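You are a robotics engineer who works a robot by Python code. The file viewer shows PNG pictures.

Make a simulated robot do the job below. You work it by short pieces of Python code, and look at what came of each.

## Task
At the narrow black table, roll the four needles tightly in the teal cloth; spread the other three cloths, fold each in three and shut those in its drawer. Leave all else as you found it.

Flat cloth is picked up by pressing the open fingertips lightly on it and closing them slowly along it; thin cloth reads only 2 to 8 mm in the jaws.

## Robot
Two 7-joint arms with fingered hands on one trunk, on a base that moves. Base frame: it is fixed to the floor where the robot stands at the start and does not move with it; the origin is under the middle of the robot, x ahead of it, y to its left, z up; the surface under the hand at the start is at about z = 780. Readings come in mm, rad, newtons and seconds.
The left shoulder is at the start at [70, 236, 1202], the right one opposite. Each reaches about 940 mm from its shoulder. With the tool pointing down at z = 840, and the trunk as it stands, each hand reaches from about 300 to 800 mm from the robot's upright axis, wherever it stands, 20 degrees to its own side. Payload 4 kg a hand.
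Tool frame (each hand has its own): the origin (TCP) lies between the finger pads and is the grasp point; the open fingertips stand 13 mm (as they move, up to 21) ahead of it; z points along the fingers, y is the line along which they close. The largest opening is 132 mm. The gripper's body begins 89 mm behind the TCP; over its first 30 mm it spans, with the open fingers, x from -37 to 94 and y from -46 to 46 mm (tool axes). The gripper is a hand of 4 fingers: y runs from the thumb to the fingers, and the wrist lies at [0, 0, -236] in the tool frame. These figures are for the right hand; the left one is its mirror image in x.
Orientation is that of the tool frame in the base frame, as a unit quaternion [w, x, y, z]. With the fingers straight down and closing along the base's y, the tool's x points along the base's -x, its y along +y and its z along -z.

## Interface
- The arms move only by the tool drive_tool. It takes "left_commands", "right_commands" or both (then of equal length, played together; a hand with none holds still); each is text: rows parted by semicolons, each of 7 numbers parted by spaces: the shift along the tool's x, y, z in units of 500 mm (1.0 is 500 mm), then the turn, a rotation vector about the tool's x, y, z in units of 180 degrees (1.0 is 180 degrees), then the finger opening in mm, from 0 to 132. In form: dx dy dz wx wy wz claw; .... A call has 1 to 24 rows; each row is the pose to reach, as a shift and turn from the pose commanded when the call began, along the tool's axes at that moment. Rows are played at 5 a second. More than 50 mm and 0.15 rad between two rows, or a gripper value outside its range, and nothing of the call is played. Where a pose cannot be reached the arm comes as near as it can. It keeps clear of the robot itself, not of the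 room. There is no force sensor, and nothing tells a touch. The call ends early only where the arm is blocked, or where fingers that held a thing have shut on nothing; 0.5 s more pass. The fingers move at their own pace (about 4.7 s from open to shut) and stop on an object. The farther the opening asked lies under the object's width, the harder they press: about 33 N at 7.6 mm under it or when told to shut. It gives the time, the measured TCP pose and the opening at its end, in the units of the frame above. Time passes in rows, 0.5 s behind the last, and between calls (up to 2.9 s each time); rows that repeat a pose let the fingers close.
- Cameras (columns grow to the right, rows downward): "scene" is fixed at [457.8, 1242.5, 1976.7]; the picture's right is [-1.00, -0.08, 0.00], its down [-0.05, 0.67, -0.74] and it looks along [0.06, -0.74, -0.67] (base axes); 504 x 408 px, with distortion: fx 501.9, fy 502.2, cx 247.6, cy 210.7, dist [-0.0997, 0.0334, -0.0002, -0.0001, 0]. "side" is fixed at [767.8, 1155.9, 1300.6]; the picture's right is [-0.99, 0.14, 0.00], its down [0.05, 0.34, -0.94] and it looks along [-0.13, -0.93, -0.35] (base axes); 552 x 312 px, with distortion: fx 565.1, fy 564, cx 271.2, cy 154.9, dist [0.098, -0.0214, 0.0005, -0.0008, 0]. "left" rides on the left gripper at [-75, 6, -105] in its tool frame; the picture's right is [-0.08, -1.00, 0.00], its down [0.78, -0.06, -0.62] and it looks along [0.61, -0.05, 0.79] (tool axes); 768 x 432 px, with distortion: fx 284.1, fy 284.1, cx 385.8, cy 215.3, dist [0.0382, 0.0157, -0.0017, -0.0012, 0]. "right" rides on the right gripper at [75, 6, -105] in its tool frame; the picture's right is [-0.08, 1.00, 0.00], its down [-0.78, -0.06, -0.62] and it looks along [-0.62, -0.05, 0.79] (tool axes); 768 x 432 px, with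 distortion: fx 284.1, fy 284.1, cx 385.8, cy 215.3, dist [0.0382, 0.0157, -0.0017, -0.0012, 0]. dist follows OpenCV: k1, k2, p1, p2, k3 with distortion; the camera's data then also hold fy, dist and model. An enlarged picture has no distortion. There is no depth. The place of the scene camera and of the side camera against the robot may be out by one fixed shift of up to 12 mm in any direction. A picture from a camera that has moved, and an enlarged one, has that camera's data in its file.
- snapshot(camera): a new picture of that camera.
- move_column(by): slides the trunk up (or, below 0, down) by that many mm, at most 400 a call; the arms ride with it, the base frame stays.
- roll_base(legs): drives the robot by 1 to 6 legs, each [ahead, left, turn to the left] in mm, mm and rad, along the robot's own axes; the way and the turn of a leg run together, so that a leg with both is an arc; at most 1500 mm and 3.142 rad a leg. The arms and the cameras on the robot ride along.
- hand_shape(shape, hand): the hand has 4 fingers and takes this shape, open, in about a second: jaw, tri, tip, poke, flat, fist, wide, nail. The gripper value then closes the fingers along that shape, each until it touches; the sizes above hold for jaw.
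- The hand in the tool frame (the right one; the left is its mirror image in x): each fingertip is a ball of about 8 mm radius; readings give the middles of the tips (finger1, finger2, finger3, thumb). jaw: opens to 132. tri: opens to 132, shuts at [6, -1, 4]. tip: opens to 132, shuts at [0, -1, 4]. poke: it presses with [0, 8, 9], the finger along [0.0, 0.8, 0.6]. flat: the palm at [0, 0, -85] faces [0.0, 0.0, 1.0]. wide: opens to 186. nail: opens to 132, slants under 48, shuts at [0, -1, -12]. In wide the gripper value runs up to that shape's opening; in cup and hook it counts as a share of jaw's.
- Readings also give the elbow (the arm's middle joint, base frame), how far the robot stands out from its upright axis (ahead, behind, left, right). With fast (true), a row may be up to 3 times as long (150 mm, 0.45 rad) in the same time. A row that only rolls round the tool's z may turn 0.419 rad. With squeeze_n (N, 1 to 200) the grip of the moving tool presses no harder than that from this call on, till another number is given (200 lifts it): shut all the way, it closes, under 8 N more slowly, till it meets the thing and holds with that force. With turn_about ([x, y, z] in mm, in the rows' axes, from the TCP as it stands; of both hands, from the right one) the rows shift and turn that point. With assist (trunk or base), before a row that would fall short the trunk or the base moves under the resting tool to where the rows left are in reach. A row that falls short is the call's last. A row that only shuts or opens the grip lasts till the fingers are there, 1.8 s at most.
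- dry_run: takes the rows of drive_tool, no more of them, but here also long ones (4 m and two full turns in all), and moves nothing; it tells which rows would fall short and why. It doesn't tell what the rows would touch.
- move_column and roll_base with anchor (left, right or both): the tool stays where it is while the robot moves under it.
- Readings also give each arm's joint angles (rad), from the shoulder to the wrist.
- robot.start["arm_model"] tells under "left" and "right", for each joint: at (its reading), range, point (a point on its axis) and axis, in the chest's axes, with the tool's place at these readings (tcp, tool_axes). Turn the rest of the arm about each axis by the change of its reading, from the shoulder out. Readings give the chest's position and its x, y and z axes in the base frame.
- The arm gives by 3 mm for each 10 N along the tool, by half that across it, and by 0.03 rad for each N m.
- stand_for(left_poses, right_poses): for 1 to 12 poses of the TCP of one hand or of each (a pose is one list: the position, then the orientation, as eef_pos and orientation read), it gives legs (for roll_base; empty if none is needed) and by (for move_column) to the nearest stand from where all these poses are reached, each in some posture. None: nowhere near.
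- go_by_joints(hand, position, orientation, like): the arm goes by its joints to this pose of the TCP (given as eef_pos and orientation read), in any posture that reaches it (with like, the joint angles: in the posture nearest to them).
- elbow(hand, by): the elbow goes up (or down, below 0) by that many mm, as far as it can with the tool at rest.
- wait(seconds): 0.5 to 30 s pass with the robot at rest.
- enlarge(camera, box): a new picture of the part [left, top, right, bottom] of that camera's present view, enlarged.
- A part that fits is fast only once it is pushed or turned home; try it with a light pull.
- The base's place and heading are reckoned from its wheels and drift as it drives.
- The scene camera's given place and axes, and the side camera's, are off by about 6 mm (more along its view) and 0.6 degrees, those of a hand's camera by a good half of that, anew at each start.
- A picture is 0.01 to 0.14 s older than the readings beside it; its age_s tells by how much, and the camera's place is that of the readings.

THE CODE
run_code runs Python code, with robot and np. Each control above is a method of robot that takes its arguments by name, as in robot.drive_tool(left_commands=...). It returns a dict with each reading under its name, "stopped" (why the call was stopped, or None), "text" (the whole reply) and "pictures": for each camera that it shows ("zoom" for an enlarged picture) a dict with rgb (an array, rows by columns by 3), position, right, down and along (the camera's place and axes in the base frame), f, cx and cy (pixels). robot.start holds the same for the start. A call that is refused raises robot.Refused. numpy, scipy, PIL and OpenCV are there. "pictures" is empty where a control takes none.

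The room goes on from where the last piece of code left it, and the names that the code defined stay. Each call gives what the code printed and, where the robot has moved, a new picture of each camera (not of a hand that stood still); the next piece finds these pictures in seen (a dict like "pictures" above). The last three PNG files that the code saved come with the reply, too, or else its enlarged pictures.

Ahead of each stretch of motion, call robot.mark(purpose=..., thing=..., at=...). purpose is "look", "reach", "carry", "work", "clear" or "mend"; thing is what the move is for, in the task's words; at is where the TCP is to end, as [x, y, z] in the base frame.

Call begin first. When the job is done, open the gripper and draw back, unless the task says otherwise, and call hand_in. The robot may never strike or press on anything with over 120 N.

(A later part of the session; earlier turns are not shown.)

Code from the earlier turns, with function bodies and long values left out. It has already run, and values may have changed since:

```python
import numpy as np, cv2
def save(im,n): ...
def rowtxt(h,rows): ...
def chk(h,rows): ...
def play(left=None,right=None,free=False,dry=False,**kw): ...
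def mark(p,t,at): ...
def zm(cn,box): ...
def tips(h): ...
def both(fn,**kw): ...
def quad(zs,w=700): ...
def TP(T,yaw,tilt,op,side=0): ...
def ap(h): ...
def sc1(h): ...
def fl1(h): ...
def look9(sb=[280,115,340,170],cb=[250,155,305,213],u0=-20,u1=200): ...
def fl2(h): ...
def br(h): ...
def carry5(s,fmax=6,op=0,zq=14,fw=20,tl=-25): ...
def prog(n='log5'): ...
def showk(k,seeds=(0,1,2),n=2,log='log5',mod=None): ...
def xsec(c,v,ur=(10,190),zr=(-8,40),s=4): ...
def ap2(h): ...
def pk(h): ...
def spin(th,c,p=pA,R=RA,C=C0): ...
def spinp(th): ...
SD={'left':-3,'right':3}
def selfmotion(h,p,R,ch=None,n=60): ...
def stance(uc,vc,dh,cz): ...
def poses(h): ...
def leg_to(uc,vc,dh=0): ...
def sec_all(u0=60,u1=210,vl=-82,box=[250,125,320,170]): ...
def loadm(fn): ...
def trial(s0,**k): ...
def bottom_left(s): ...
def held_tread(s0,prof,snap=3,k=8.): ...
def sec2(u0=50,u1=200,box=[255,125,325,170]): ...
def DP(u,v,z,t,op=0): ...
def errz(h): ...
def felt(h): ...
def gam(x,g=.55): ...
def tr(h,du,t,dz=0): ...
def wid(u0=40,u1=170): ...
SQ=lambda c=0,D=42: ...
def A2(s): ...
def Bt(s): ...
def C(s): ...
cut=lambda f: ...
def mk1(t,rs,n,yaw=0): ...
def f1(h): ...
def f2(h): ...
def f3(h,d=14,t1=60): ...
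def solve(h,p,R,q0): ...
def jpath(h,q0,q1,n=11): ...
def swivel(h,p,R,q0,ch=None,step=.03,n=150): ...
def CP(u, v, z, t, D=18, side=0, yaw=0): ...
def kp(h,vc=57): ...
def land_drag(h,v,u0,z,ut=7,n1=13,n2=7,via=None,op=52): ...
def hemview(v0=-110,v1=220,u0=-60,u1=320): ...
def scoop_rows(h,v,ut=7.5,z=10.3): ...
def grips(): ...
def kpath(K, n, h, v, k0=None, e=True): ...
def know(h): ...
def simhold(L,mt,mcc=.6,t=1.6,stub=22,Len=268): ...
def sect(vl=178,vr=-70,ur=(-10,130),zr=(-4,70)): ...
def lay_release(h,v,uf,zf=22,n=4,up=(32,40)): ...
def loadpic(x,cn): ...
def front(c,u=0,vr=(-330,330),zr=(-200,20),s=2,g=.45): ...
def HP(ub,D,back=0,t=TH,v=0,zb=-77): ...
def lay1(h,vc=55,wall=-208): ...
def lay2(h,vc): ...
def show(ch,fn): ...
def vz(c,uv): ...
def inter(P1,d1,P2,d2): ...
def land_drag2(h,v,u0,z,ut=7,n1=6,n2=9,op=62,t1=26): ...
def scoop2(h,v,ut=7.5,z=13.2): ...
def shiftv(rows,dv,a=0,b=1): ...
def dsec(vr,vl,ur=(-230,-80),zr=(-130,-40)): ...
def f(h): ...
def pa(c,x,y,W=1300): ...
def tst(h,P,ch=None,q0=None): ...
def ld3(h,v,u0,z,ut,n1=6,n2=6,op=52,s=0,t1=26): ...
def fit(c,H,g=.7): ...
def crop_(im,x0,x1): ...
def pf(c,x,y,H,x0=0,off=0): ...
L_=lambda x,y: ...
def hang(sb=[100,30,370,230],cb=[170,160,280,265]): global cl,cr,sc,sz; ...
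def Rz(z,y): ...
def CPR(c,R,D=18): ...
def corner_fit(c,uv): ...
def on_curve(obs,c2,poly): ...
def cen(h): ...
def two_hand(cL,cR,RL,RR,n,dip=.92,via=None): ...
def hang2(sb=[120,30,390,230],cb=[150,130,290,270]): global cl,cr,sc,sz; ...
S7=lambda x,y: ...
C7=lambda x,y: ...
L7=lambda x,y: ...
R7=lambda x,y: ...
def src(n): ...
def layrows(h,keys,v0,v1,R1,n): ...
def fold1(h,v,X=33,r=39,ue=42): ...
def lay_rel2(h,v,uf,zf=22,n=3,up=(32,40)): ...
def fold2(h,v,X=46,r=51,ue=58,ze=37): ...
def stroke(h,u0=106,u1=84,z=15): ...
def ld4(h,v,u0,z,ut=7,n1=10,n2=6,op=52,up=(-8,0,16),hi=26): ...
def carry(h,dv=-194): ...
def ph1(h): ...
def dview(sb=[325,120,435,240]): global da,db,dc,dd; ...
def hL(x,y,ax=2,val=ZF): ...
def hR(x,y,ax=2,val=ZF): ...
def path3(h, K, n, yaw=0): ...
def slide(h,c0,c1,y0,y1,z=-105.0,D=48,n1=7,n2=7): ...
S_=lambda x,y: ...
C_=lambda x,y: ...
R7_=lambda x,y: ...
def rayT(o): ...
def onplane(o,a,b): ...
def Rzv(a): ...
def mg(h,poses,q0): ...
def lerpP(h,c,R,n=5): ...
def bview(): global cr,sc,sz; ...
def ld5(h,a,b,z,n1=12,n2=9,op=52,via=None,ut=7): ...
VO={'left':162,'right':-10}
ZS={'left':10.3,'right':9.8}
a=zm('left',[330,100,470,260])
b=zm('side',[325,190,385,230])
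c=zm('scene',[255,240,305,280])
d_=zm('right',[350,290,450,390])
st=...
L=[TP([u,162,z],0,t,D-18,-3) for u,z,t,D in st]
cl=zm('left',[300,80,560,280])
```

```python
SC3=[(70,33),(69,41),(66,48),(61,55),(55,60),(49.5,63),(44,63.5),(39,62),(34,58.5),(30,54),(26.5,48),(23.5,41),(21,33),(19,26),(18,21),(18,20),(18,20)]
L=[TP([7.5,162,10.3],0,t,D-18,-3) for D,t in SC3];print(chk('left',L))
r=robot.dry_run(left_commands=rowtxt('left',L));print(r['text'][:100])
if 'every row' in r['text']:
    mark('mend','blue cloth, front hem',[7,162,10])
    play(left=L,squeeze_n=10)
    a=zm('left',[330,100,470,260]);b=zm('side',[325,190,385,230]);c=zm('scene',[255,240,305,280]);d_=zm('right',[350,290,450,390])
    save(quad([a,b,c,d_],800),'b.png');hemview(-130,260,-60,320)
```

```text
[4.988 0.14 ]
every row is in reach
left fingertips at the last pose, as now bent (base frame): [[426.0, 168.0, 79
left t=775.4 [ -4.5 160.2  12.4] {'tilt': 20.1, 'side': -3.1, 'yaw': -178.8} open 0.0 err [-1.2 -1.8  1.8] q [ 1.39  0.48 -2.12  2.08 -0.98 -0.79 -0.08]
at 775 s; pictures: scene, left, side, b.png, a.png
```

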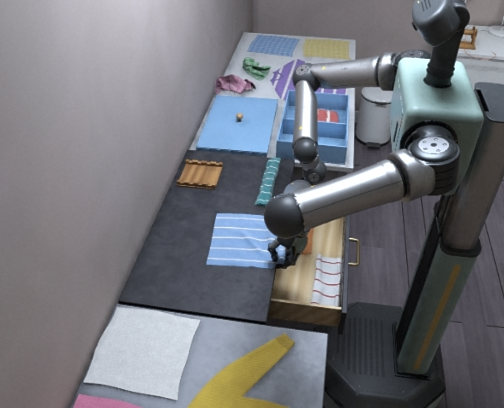

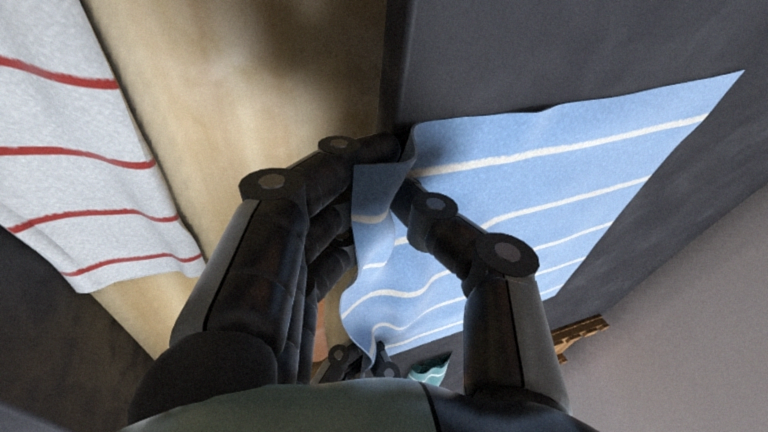

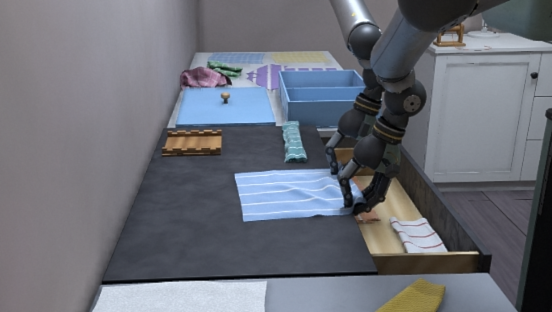

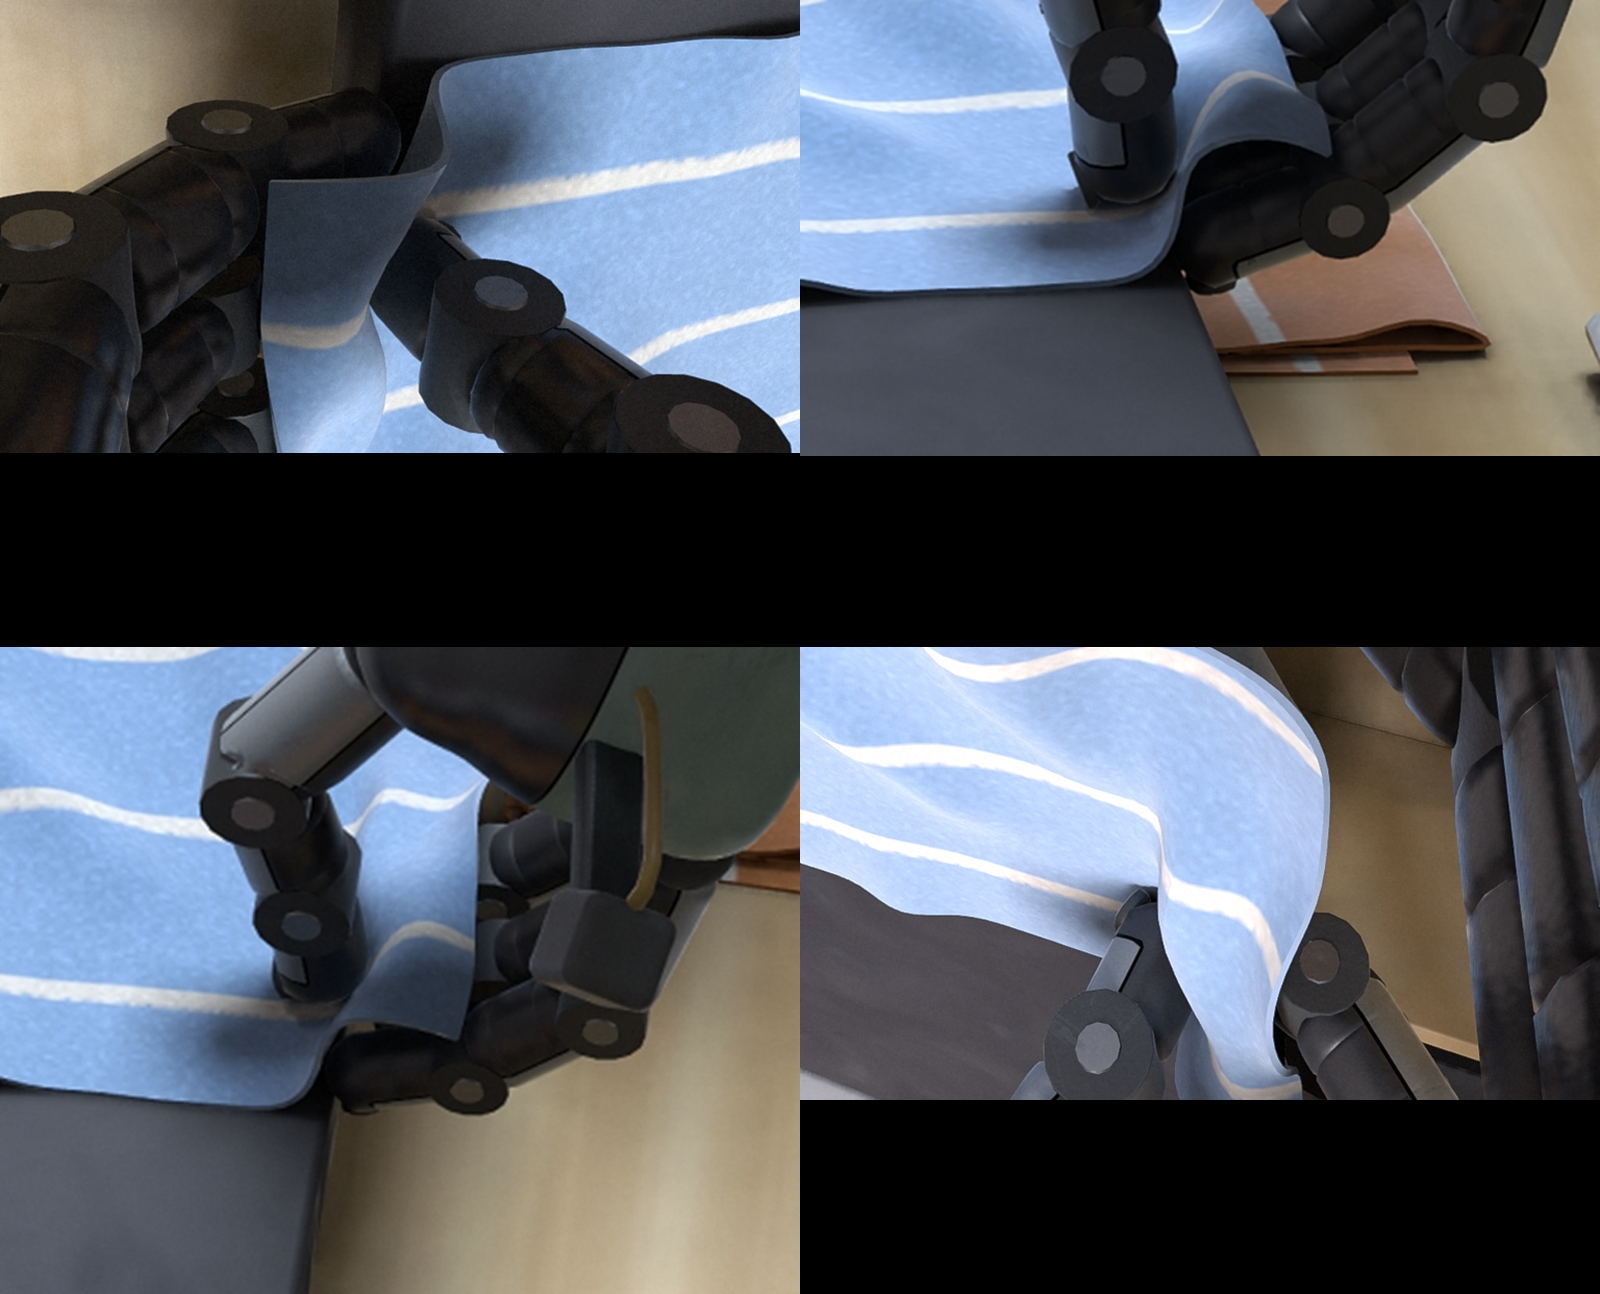

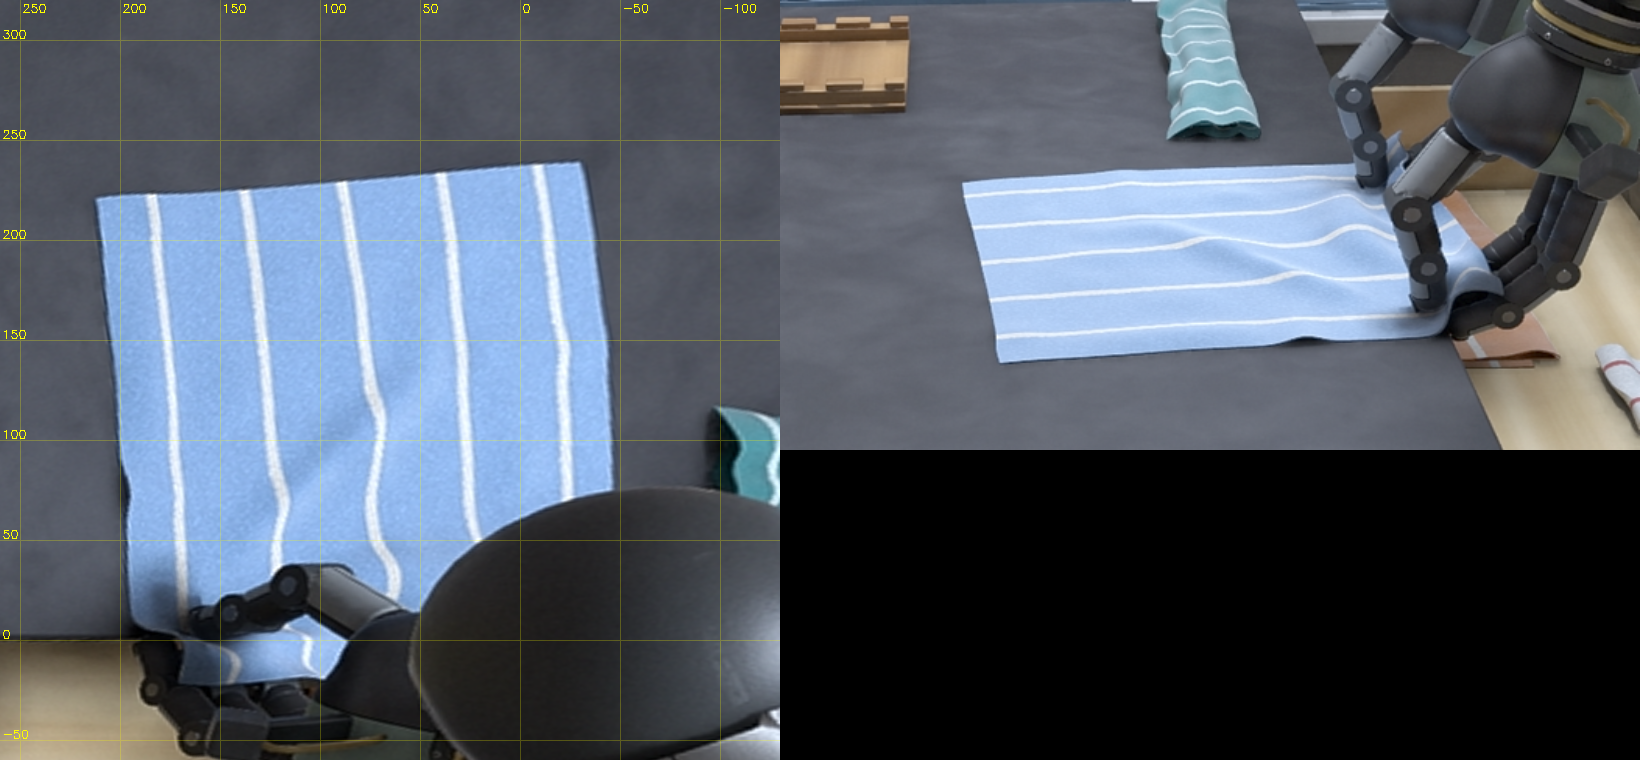

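```python
def fold3(h,X,r,ue,ze,te=-15,dv=0):
    v=VO[h]
    a=kpath([know(h),(-12,16,17,18),(-X,22,12,18)],5,h,v);a.append(a[-1])
    b=kpath([(-X,22,12,18),(-r*.53,r*.85,6,18),(0,r,0,18),(ue*.55,r-2,te/2,18),(ue,ze,te,18)],9,h,v)
    return shiftv(a+b,dv,0,.35)
L=fold3('left',29,37,38,31,-24,4);R_=fold3('right',46,51,54,38,-15,-1)
print(chk('left',L),chk('right',R_))
mark('work','fold the blue cloth in three',[38,166,35])
play(left=L,right=R_,squeeze_n=10);VO={'left':166,'right':-13}
sect(201,-48,ur=(-10,130));grips()
```

```text
[10.563  0.104] [16.006  0.067]
left t=779.7 [ 38.3 164.3  35.6] {'tilt': -23.8, 'side': -3.1, 'yaw': 178.7} open 0.0 err [-0.6 -1.9  0.1] q [ 1.47  0.29 -2.04  1.34 -1.23  0.4  -0.54]
right t=779.7 [ 55.2 -14.5  43.2] {'tilt': -14.7, 'side': 3.2, 'yaw': -179.2} open 0.0 err [ 1.  -1.2  0.6] q [ 1.44  0.29 -1.91  1.42 -1.24  0.19 -0.44]
at 780 s; pictures: scene, right, left, side, x.png, a.png, z.png
```

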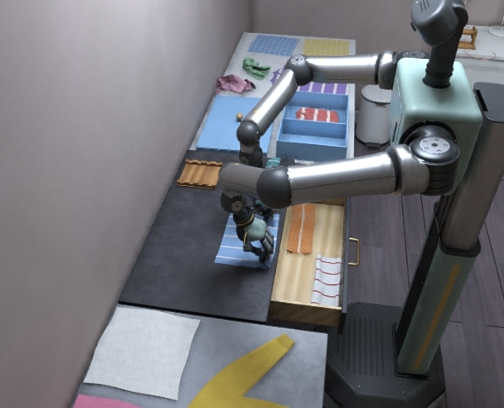

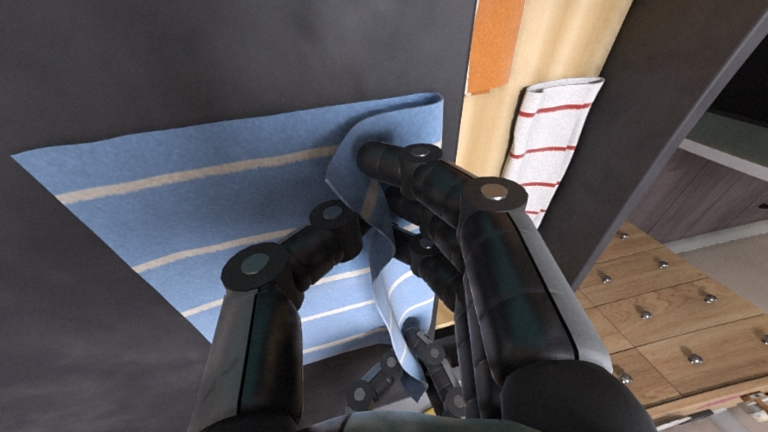

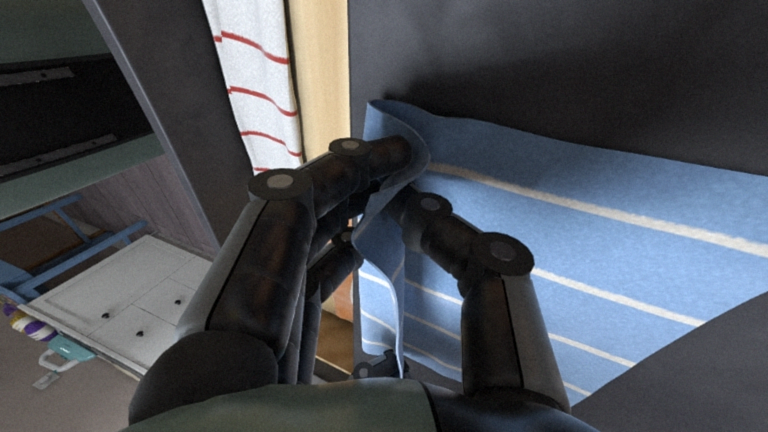

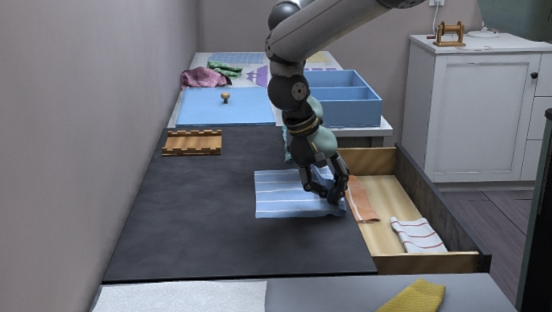

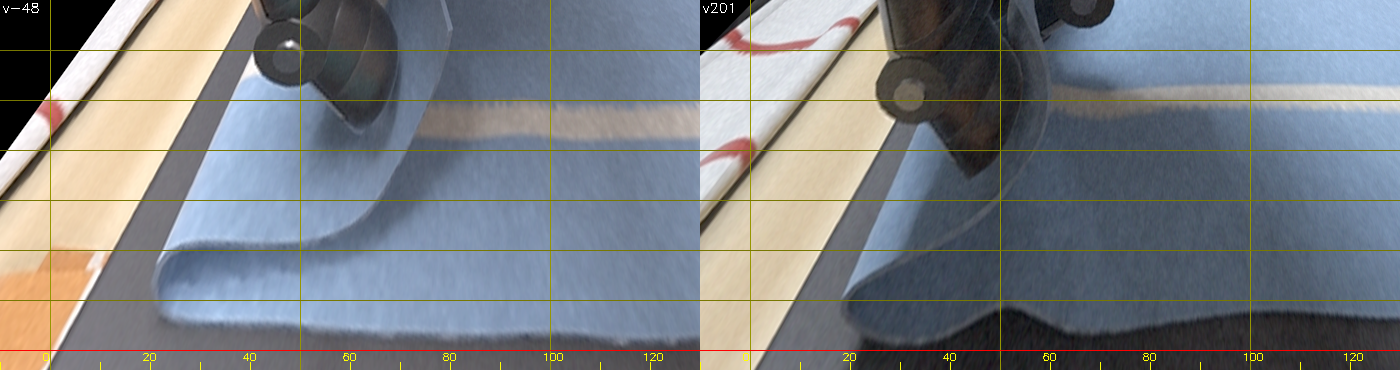

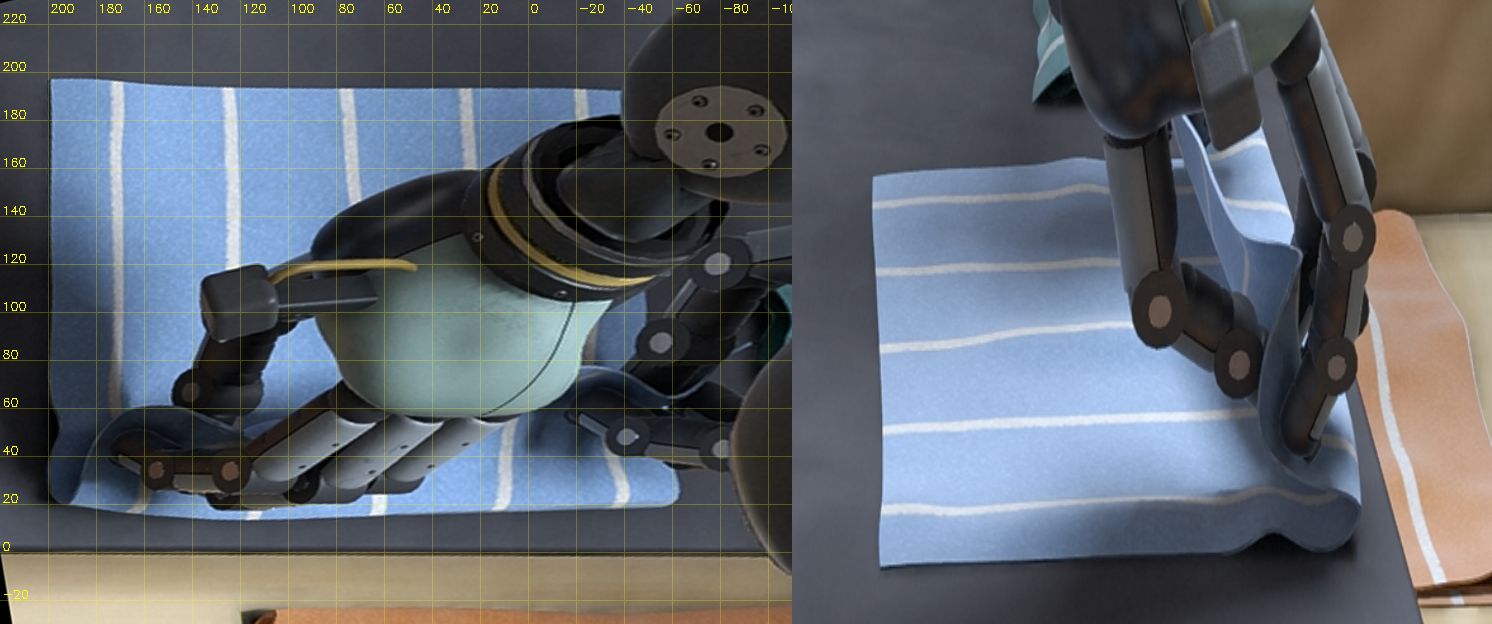

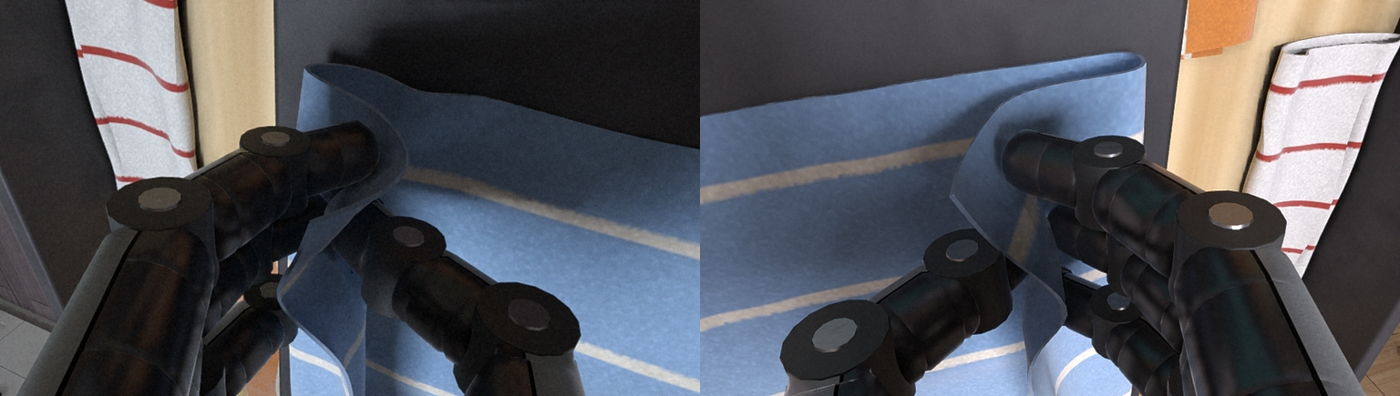

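```python
k=know('left');uf=57;zf=23
L=kpath([k,(49,28,-29,18),(uf,zf,-32,18)],3,'left',VO['left'])+[CP(uf+du,VO['left'],zf+dz,t,D,-3) for du,dz,t,D in((1,0,-32,30),(4,0,-32,33),(9,.5,-32,36),(16,1,-31,38),(24,1.5,-29,40),(33,2,-26,43),(42,4,-22,48),(49,9,-17,54),(50,22,-10,62),(46,40,-4,68))]
R_=lay_rel2('right',VO['right'],73,23)
print(chk('left',L),chk('right',R_))
mark('work','fold the blue cloth in three',L[-1][0])
play(left=L,right=R_)
sect(201,-48,ur=(-10,130))
```

```text
[18.504  0.122] [14.026  0.07 ]
left t=782.8 [101.5 164.8  68.1] {'tilt': -3.7, 'side': -3.3, 'yaw': 179.6} open 40.8 err [-0.8 -1.5  0.5] q [ 1.58  0.39 -2.03  1.57 -1.09  0.09 -0.4 ]
right t=782.8 [104.7 -15.   68.5] {'tilt': -3.7, 'side': 2.9, 'yaw': -179.9} open 43.5 err [ 0.4 -1.8  0.9] q [ 1.5   0.32 -1.9   1.47 -1.19  0.05 -0.41]
at 783 s; pictures: scene, right, left, side, x.png, a.png
```

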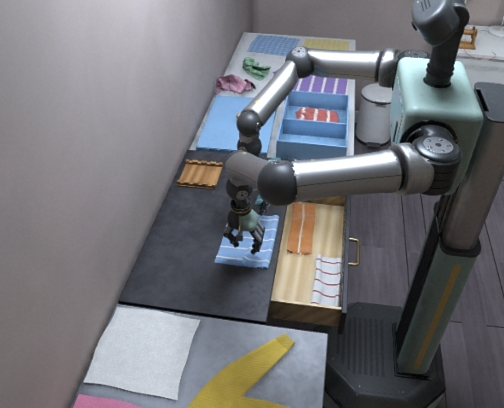

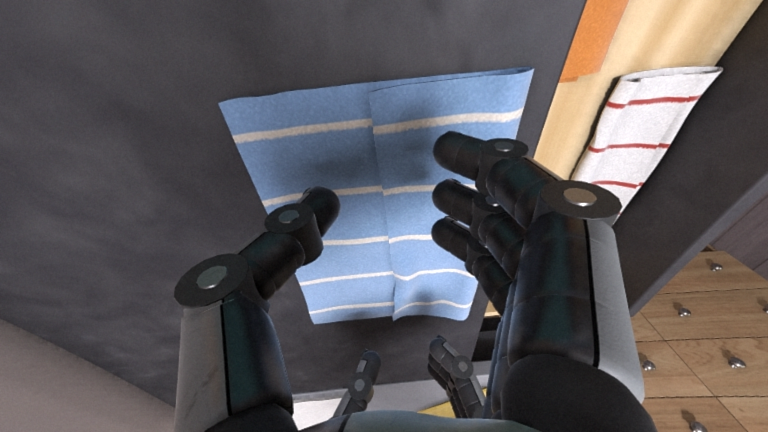

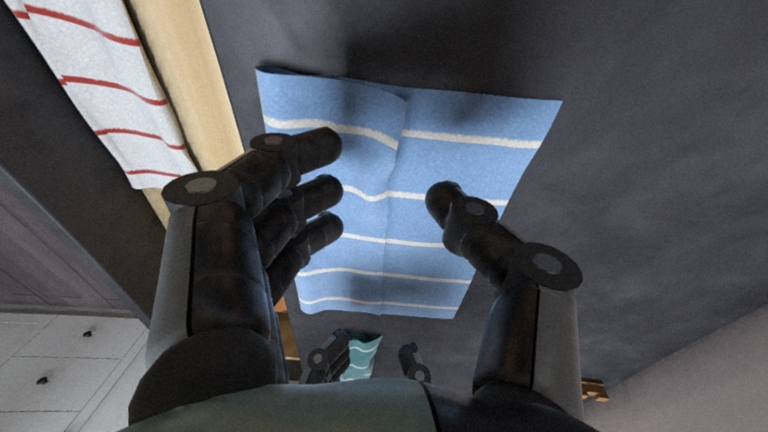

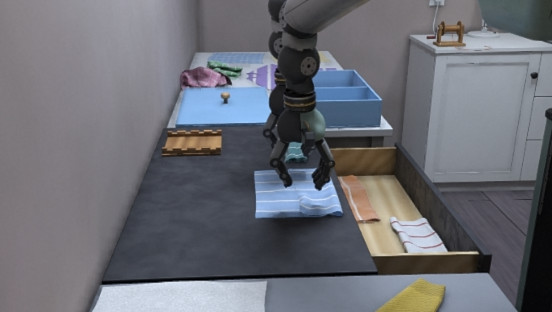

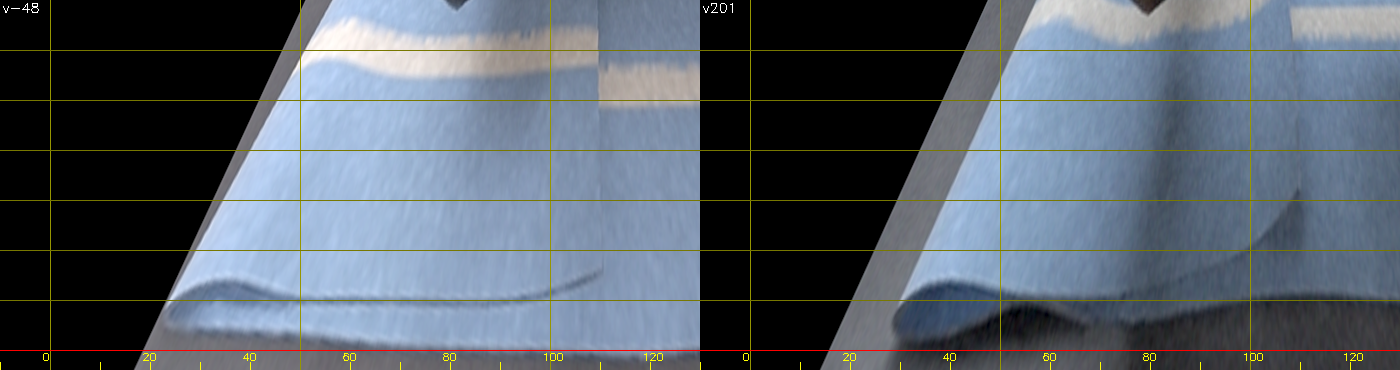

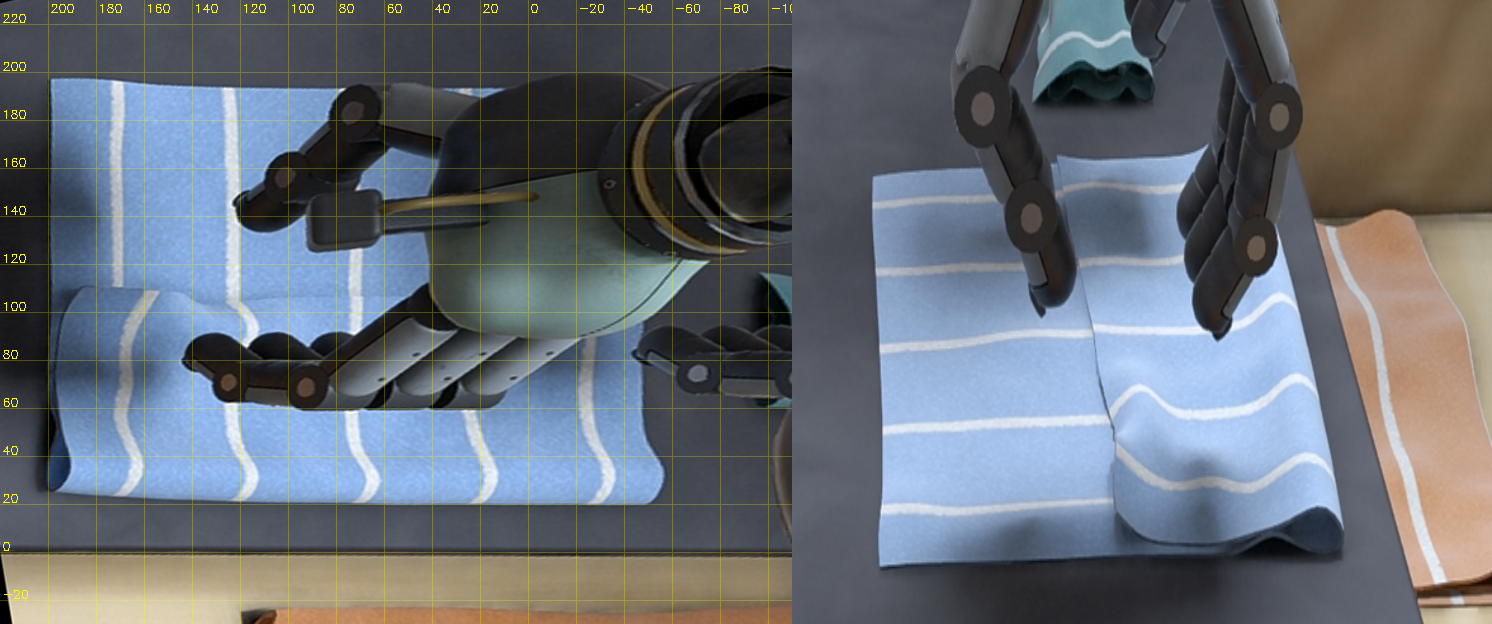

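```python
a=zm('left',[340,70,460,210]);b=zm('side',[285,188,345,222]);c=zm('scene',[235,245,275,275]);d_=zm('right',[370,255,470,330])
save(quad([a,b,c,d_],800),'b.png')
```

```text
at 783 s; pictures: b.png
```

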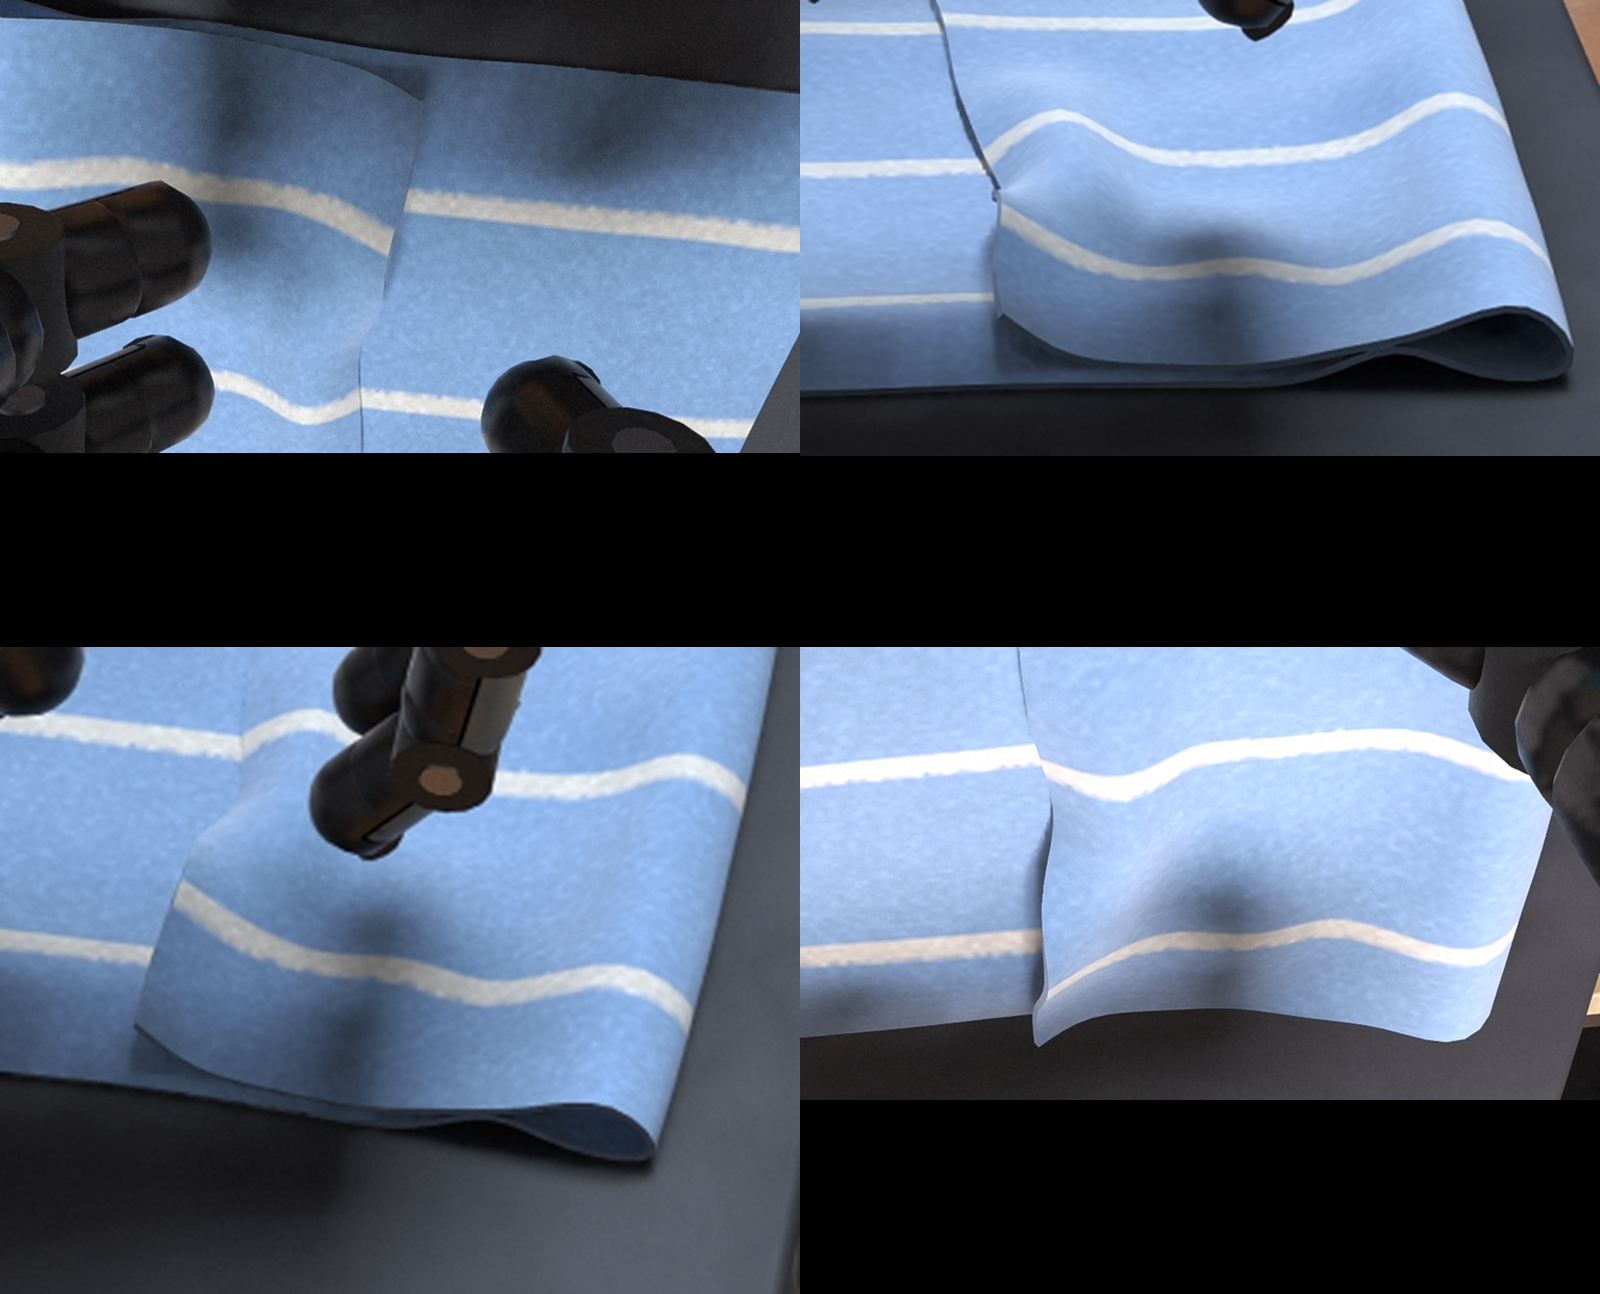

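```python
VO={'left':163,'right':-10};U0={'left':53.5,'right':50.5};ZL={'left':11.1,'right':10.6}
mark('reach','blue cloth, folded edge',[7,163,11])
both(lambda h:ld3(h,VO[h],U0[h],ZL[h],7,n1=7,n2=7,s=SD[h]))
print(tips('left')[3],tips('right')[3])
hemview(-130,260,-60,320);grips()
```

```text
left t=786.3 [-27.3 161.2  -0.6] {'tilt': 26.4, 'side': -3.0, 'yaw': -178.6} open 51.6 err [-0.2 -1.2  0.5] q [ 1.34  0.42 -2.22  2.12 -0.95 -1.01  0.01]
right t=786.3 [-26.1 -10.3   0.1] {'tilt': 26.3, 'side': 3.2, 'yaw': 178.3} open 51.8 err [ 1.  -1.   1.7] q [ 1.28  0.32 -2.11  2.05 -1.12 -0.99  0.13]
[  6.094 161.155  12.112] [  6.394 -10.981  13.489]
at 786 s; pictures: scene, right, left, side, a.png, z.png
```

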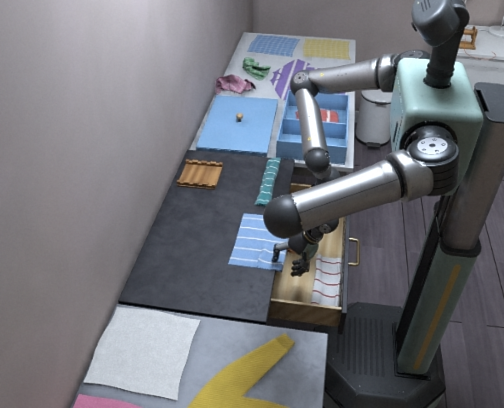

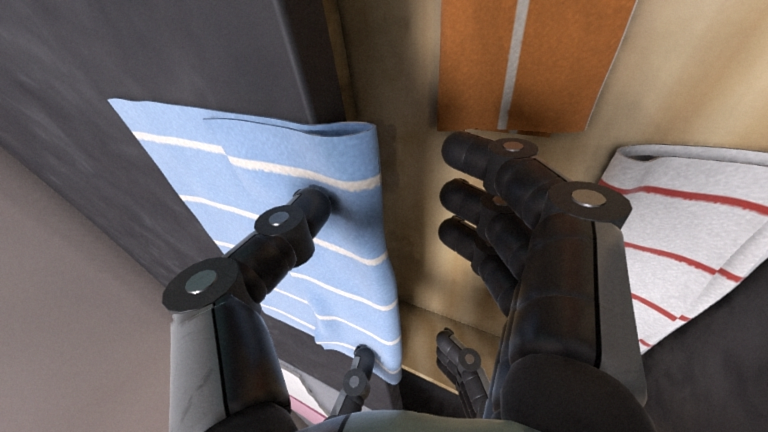

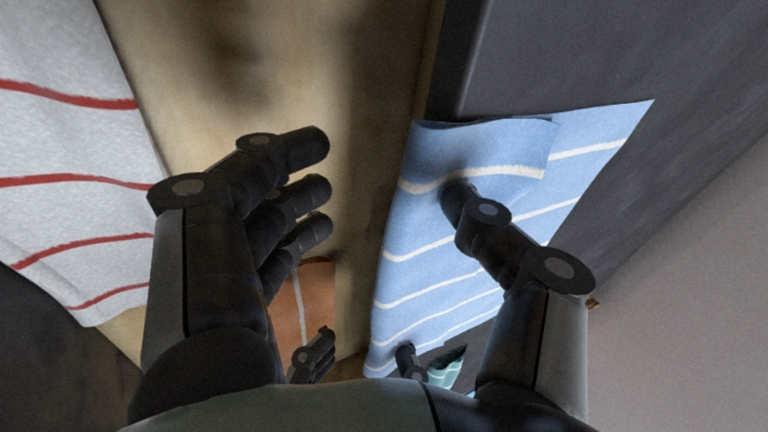

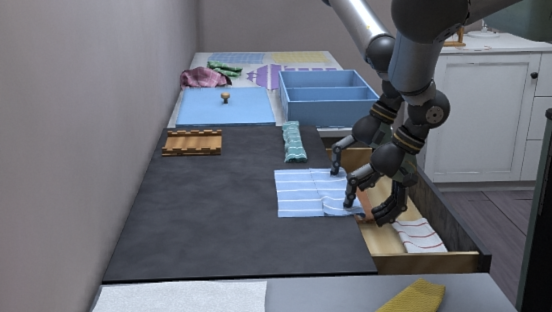

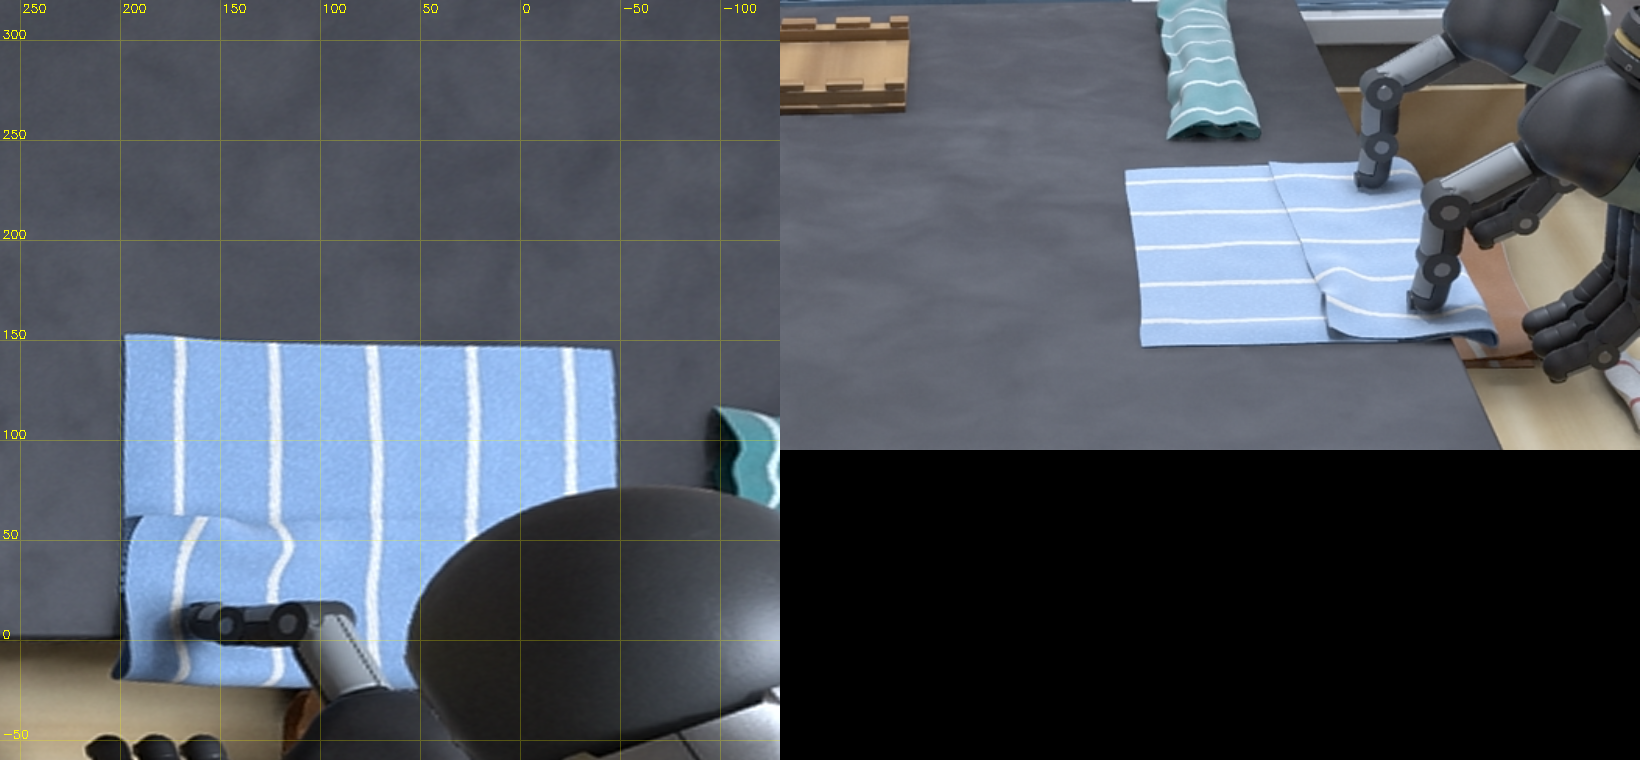

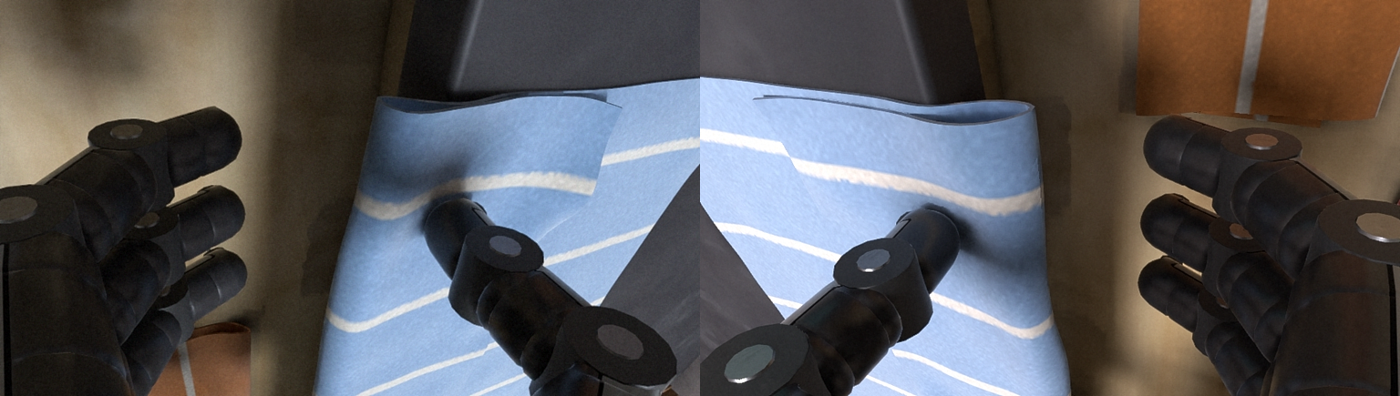

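```python
SC4=[(70,32),(67,39),(62,46),(56.5,51),(51,55),(45.5,56.5),(40,56),(35,54),(30.5,50.5),(26.5,45),(23.5,39),(21,32),(19,25),(18,21),(18,20)]
ZS={'left':11.6,'right':11.2}
mark('reach','blue cloth, folded edge',[7,163,12])
both(lambda h:[TP([7.5,VO[h],ZS[h]],0,t,D-18,SD[h]) for D,t in SC4],squeeze_n=10)
grips();hemview(-130,260,-60,320)
```

```text
left t=789.8 [ -4.1 161.5  12.5] {'tilt': 20.1, 'side': -3.2, 'yaw': -179.1} open 3.2 err [-0.8 -1.5  0.6] q [ 1.43  0.46 -2.17  2.08 -0.94 -0.78 -0.07]
right t=789.8 [ -3.6 -11.3  13.1] {'tilt': 20.1, 'side': 3.2, 'yaw': 178.8} open 0.0 err [-0.3 -1.3  1.6] q [ 1.28  0.41 -1.96  2.01 -1.15 -0.81 -0.03]
at 790 s; pictures: scene, right, left, side, z.png, a.png
```

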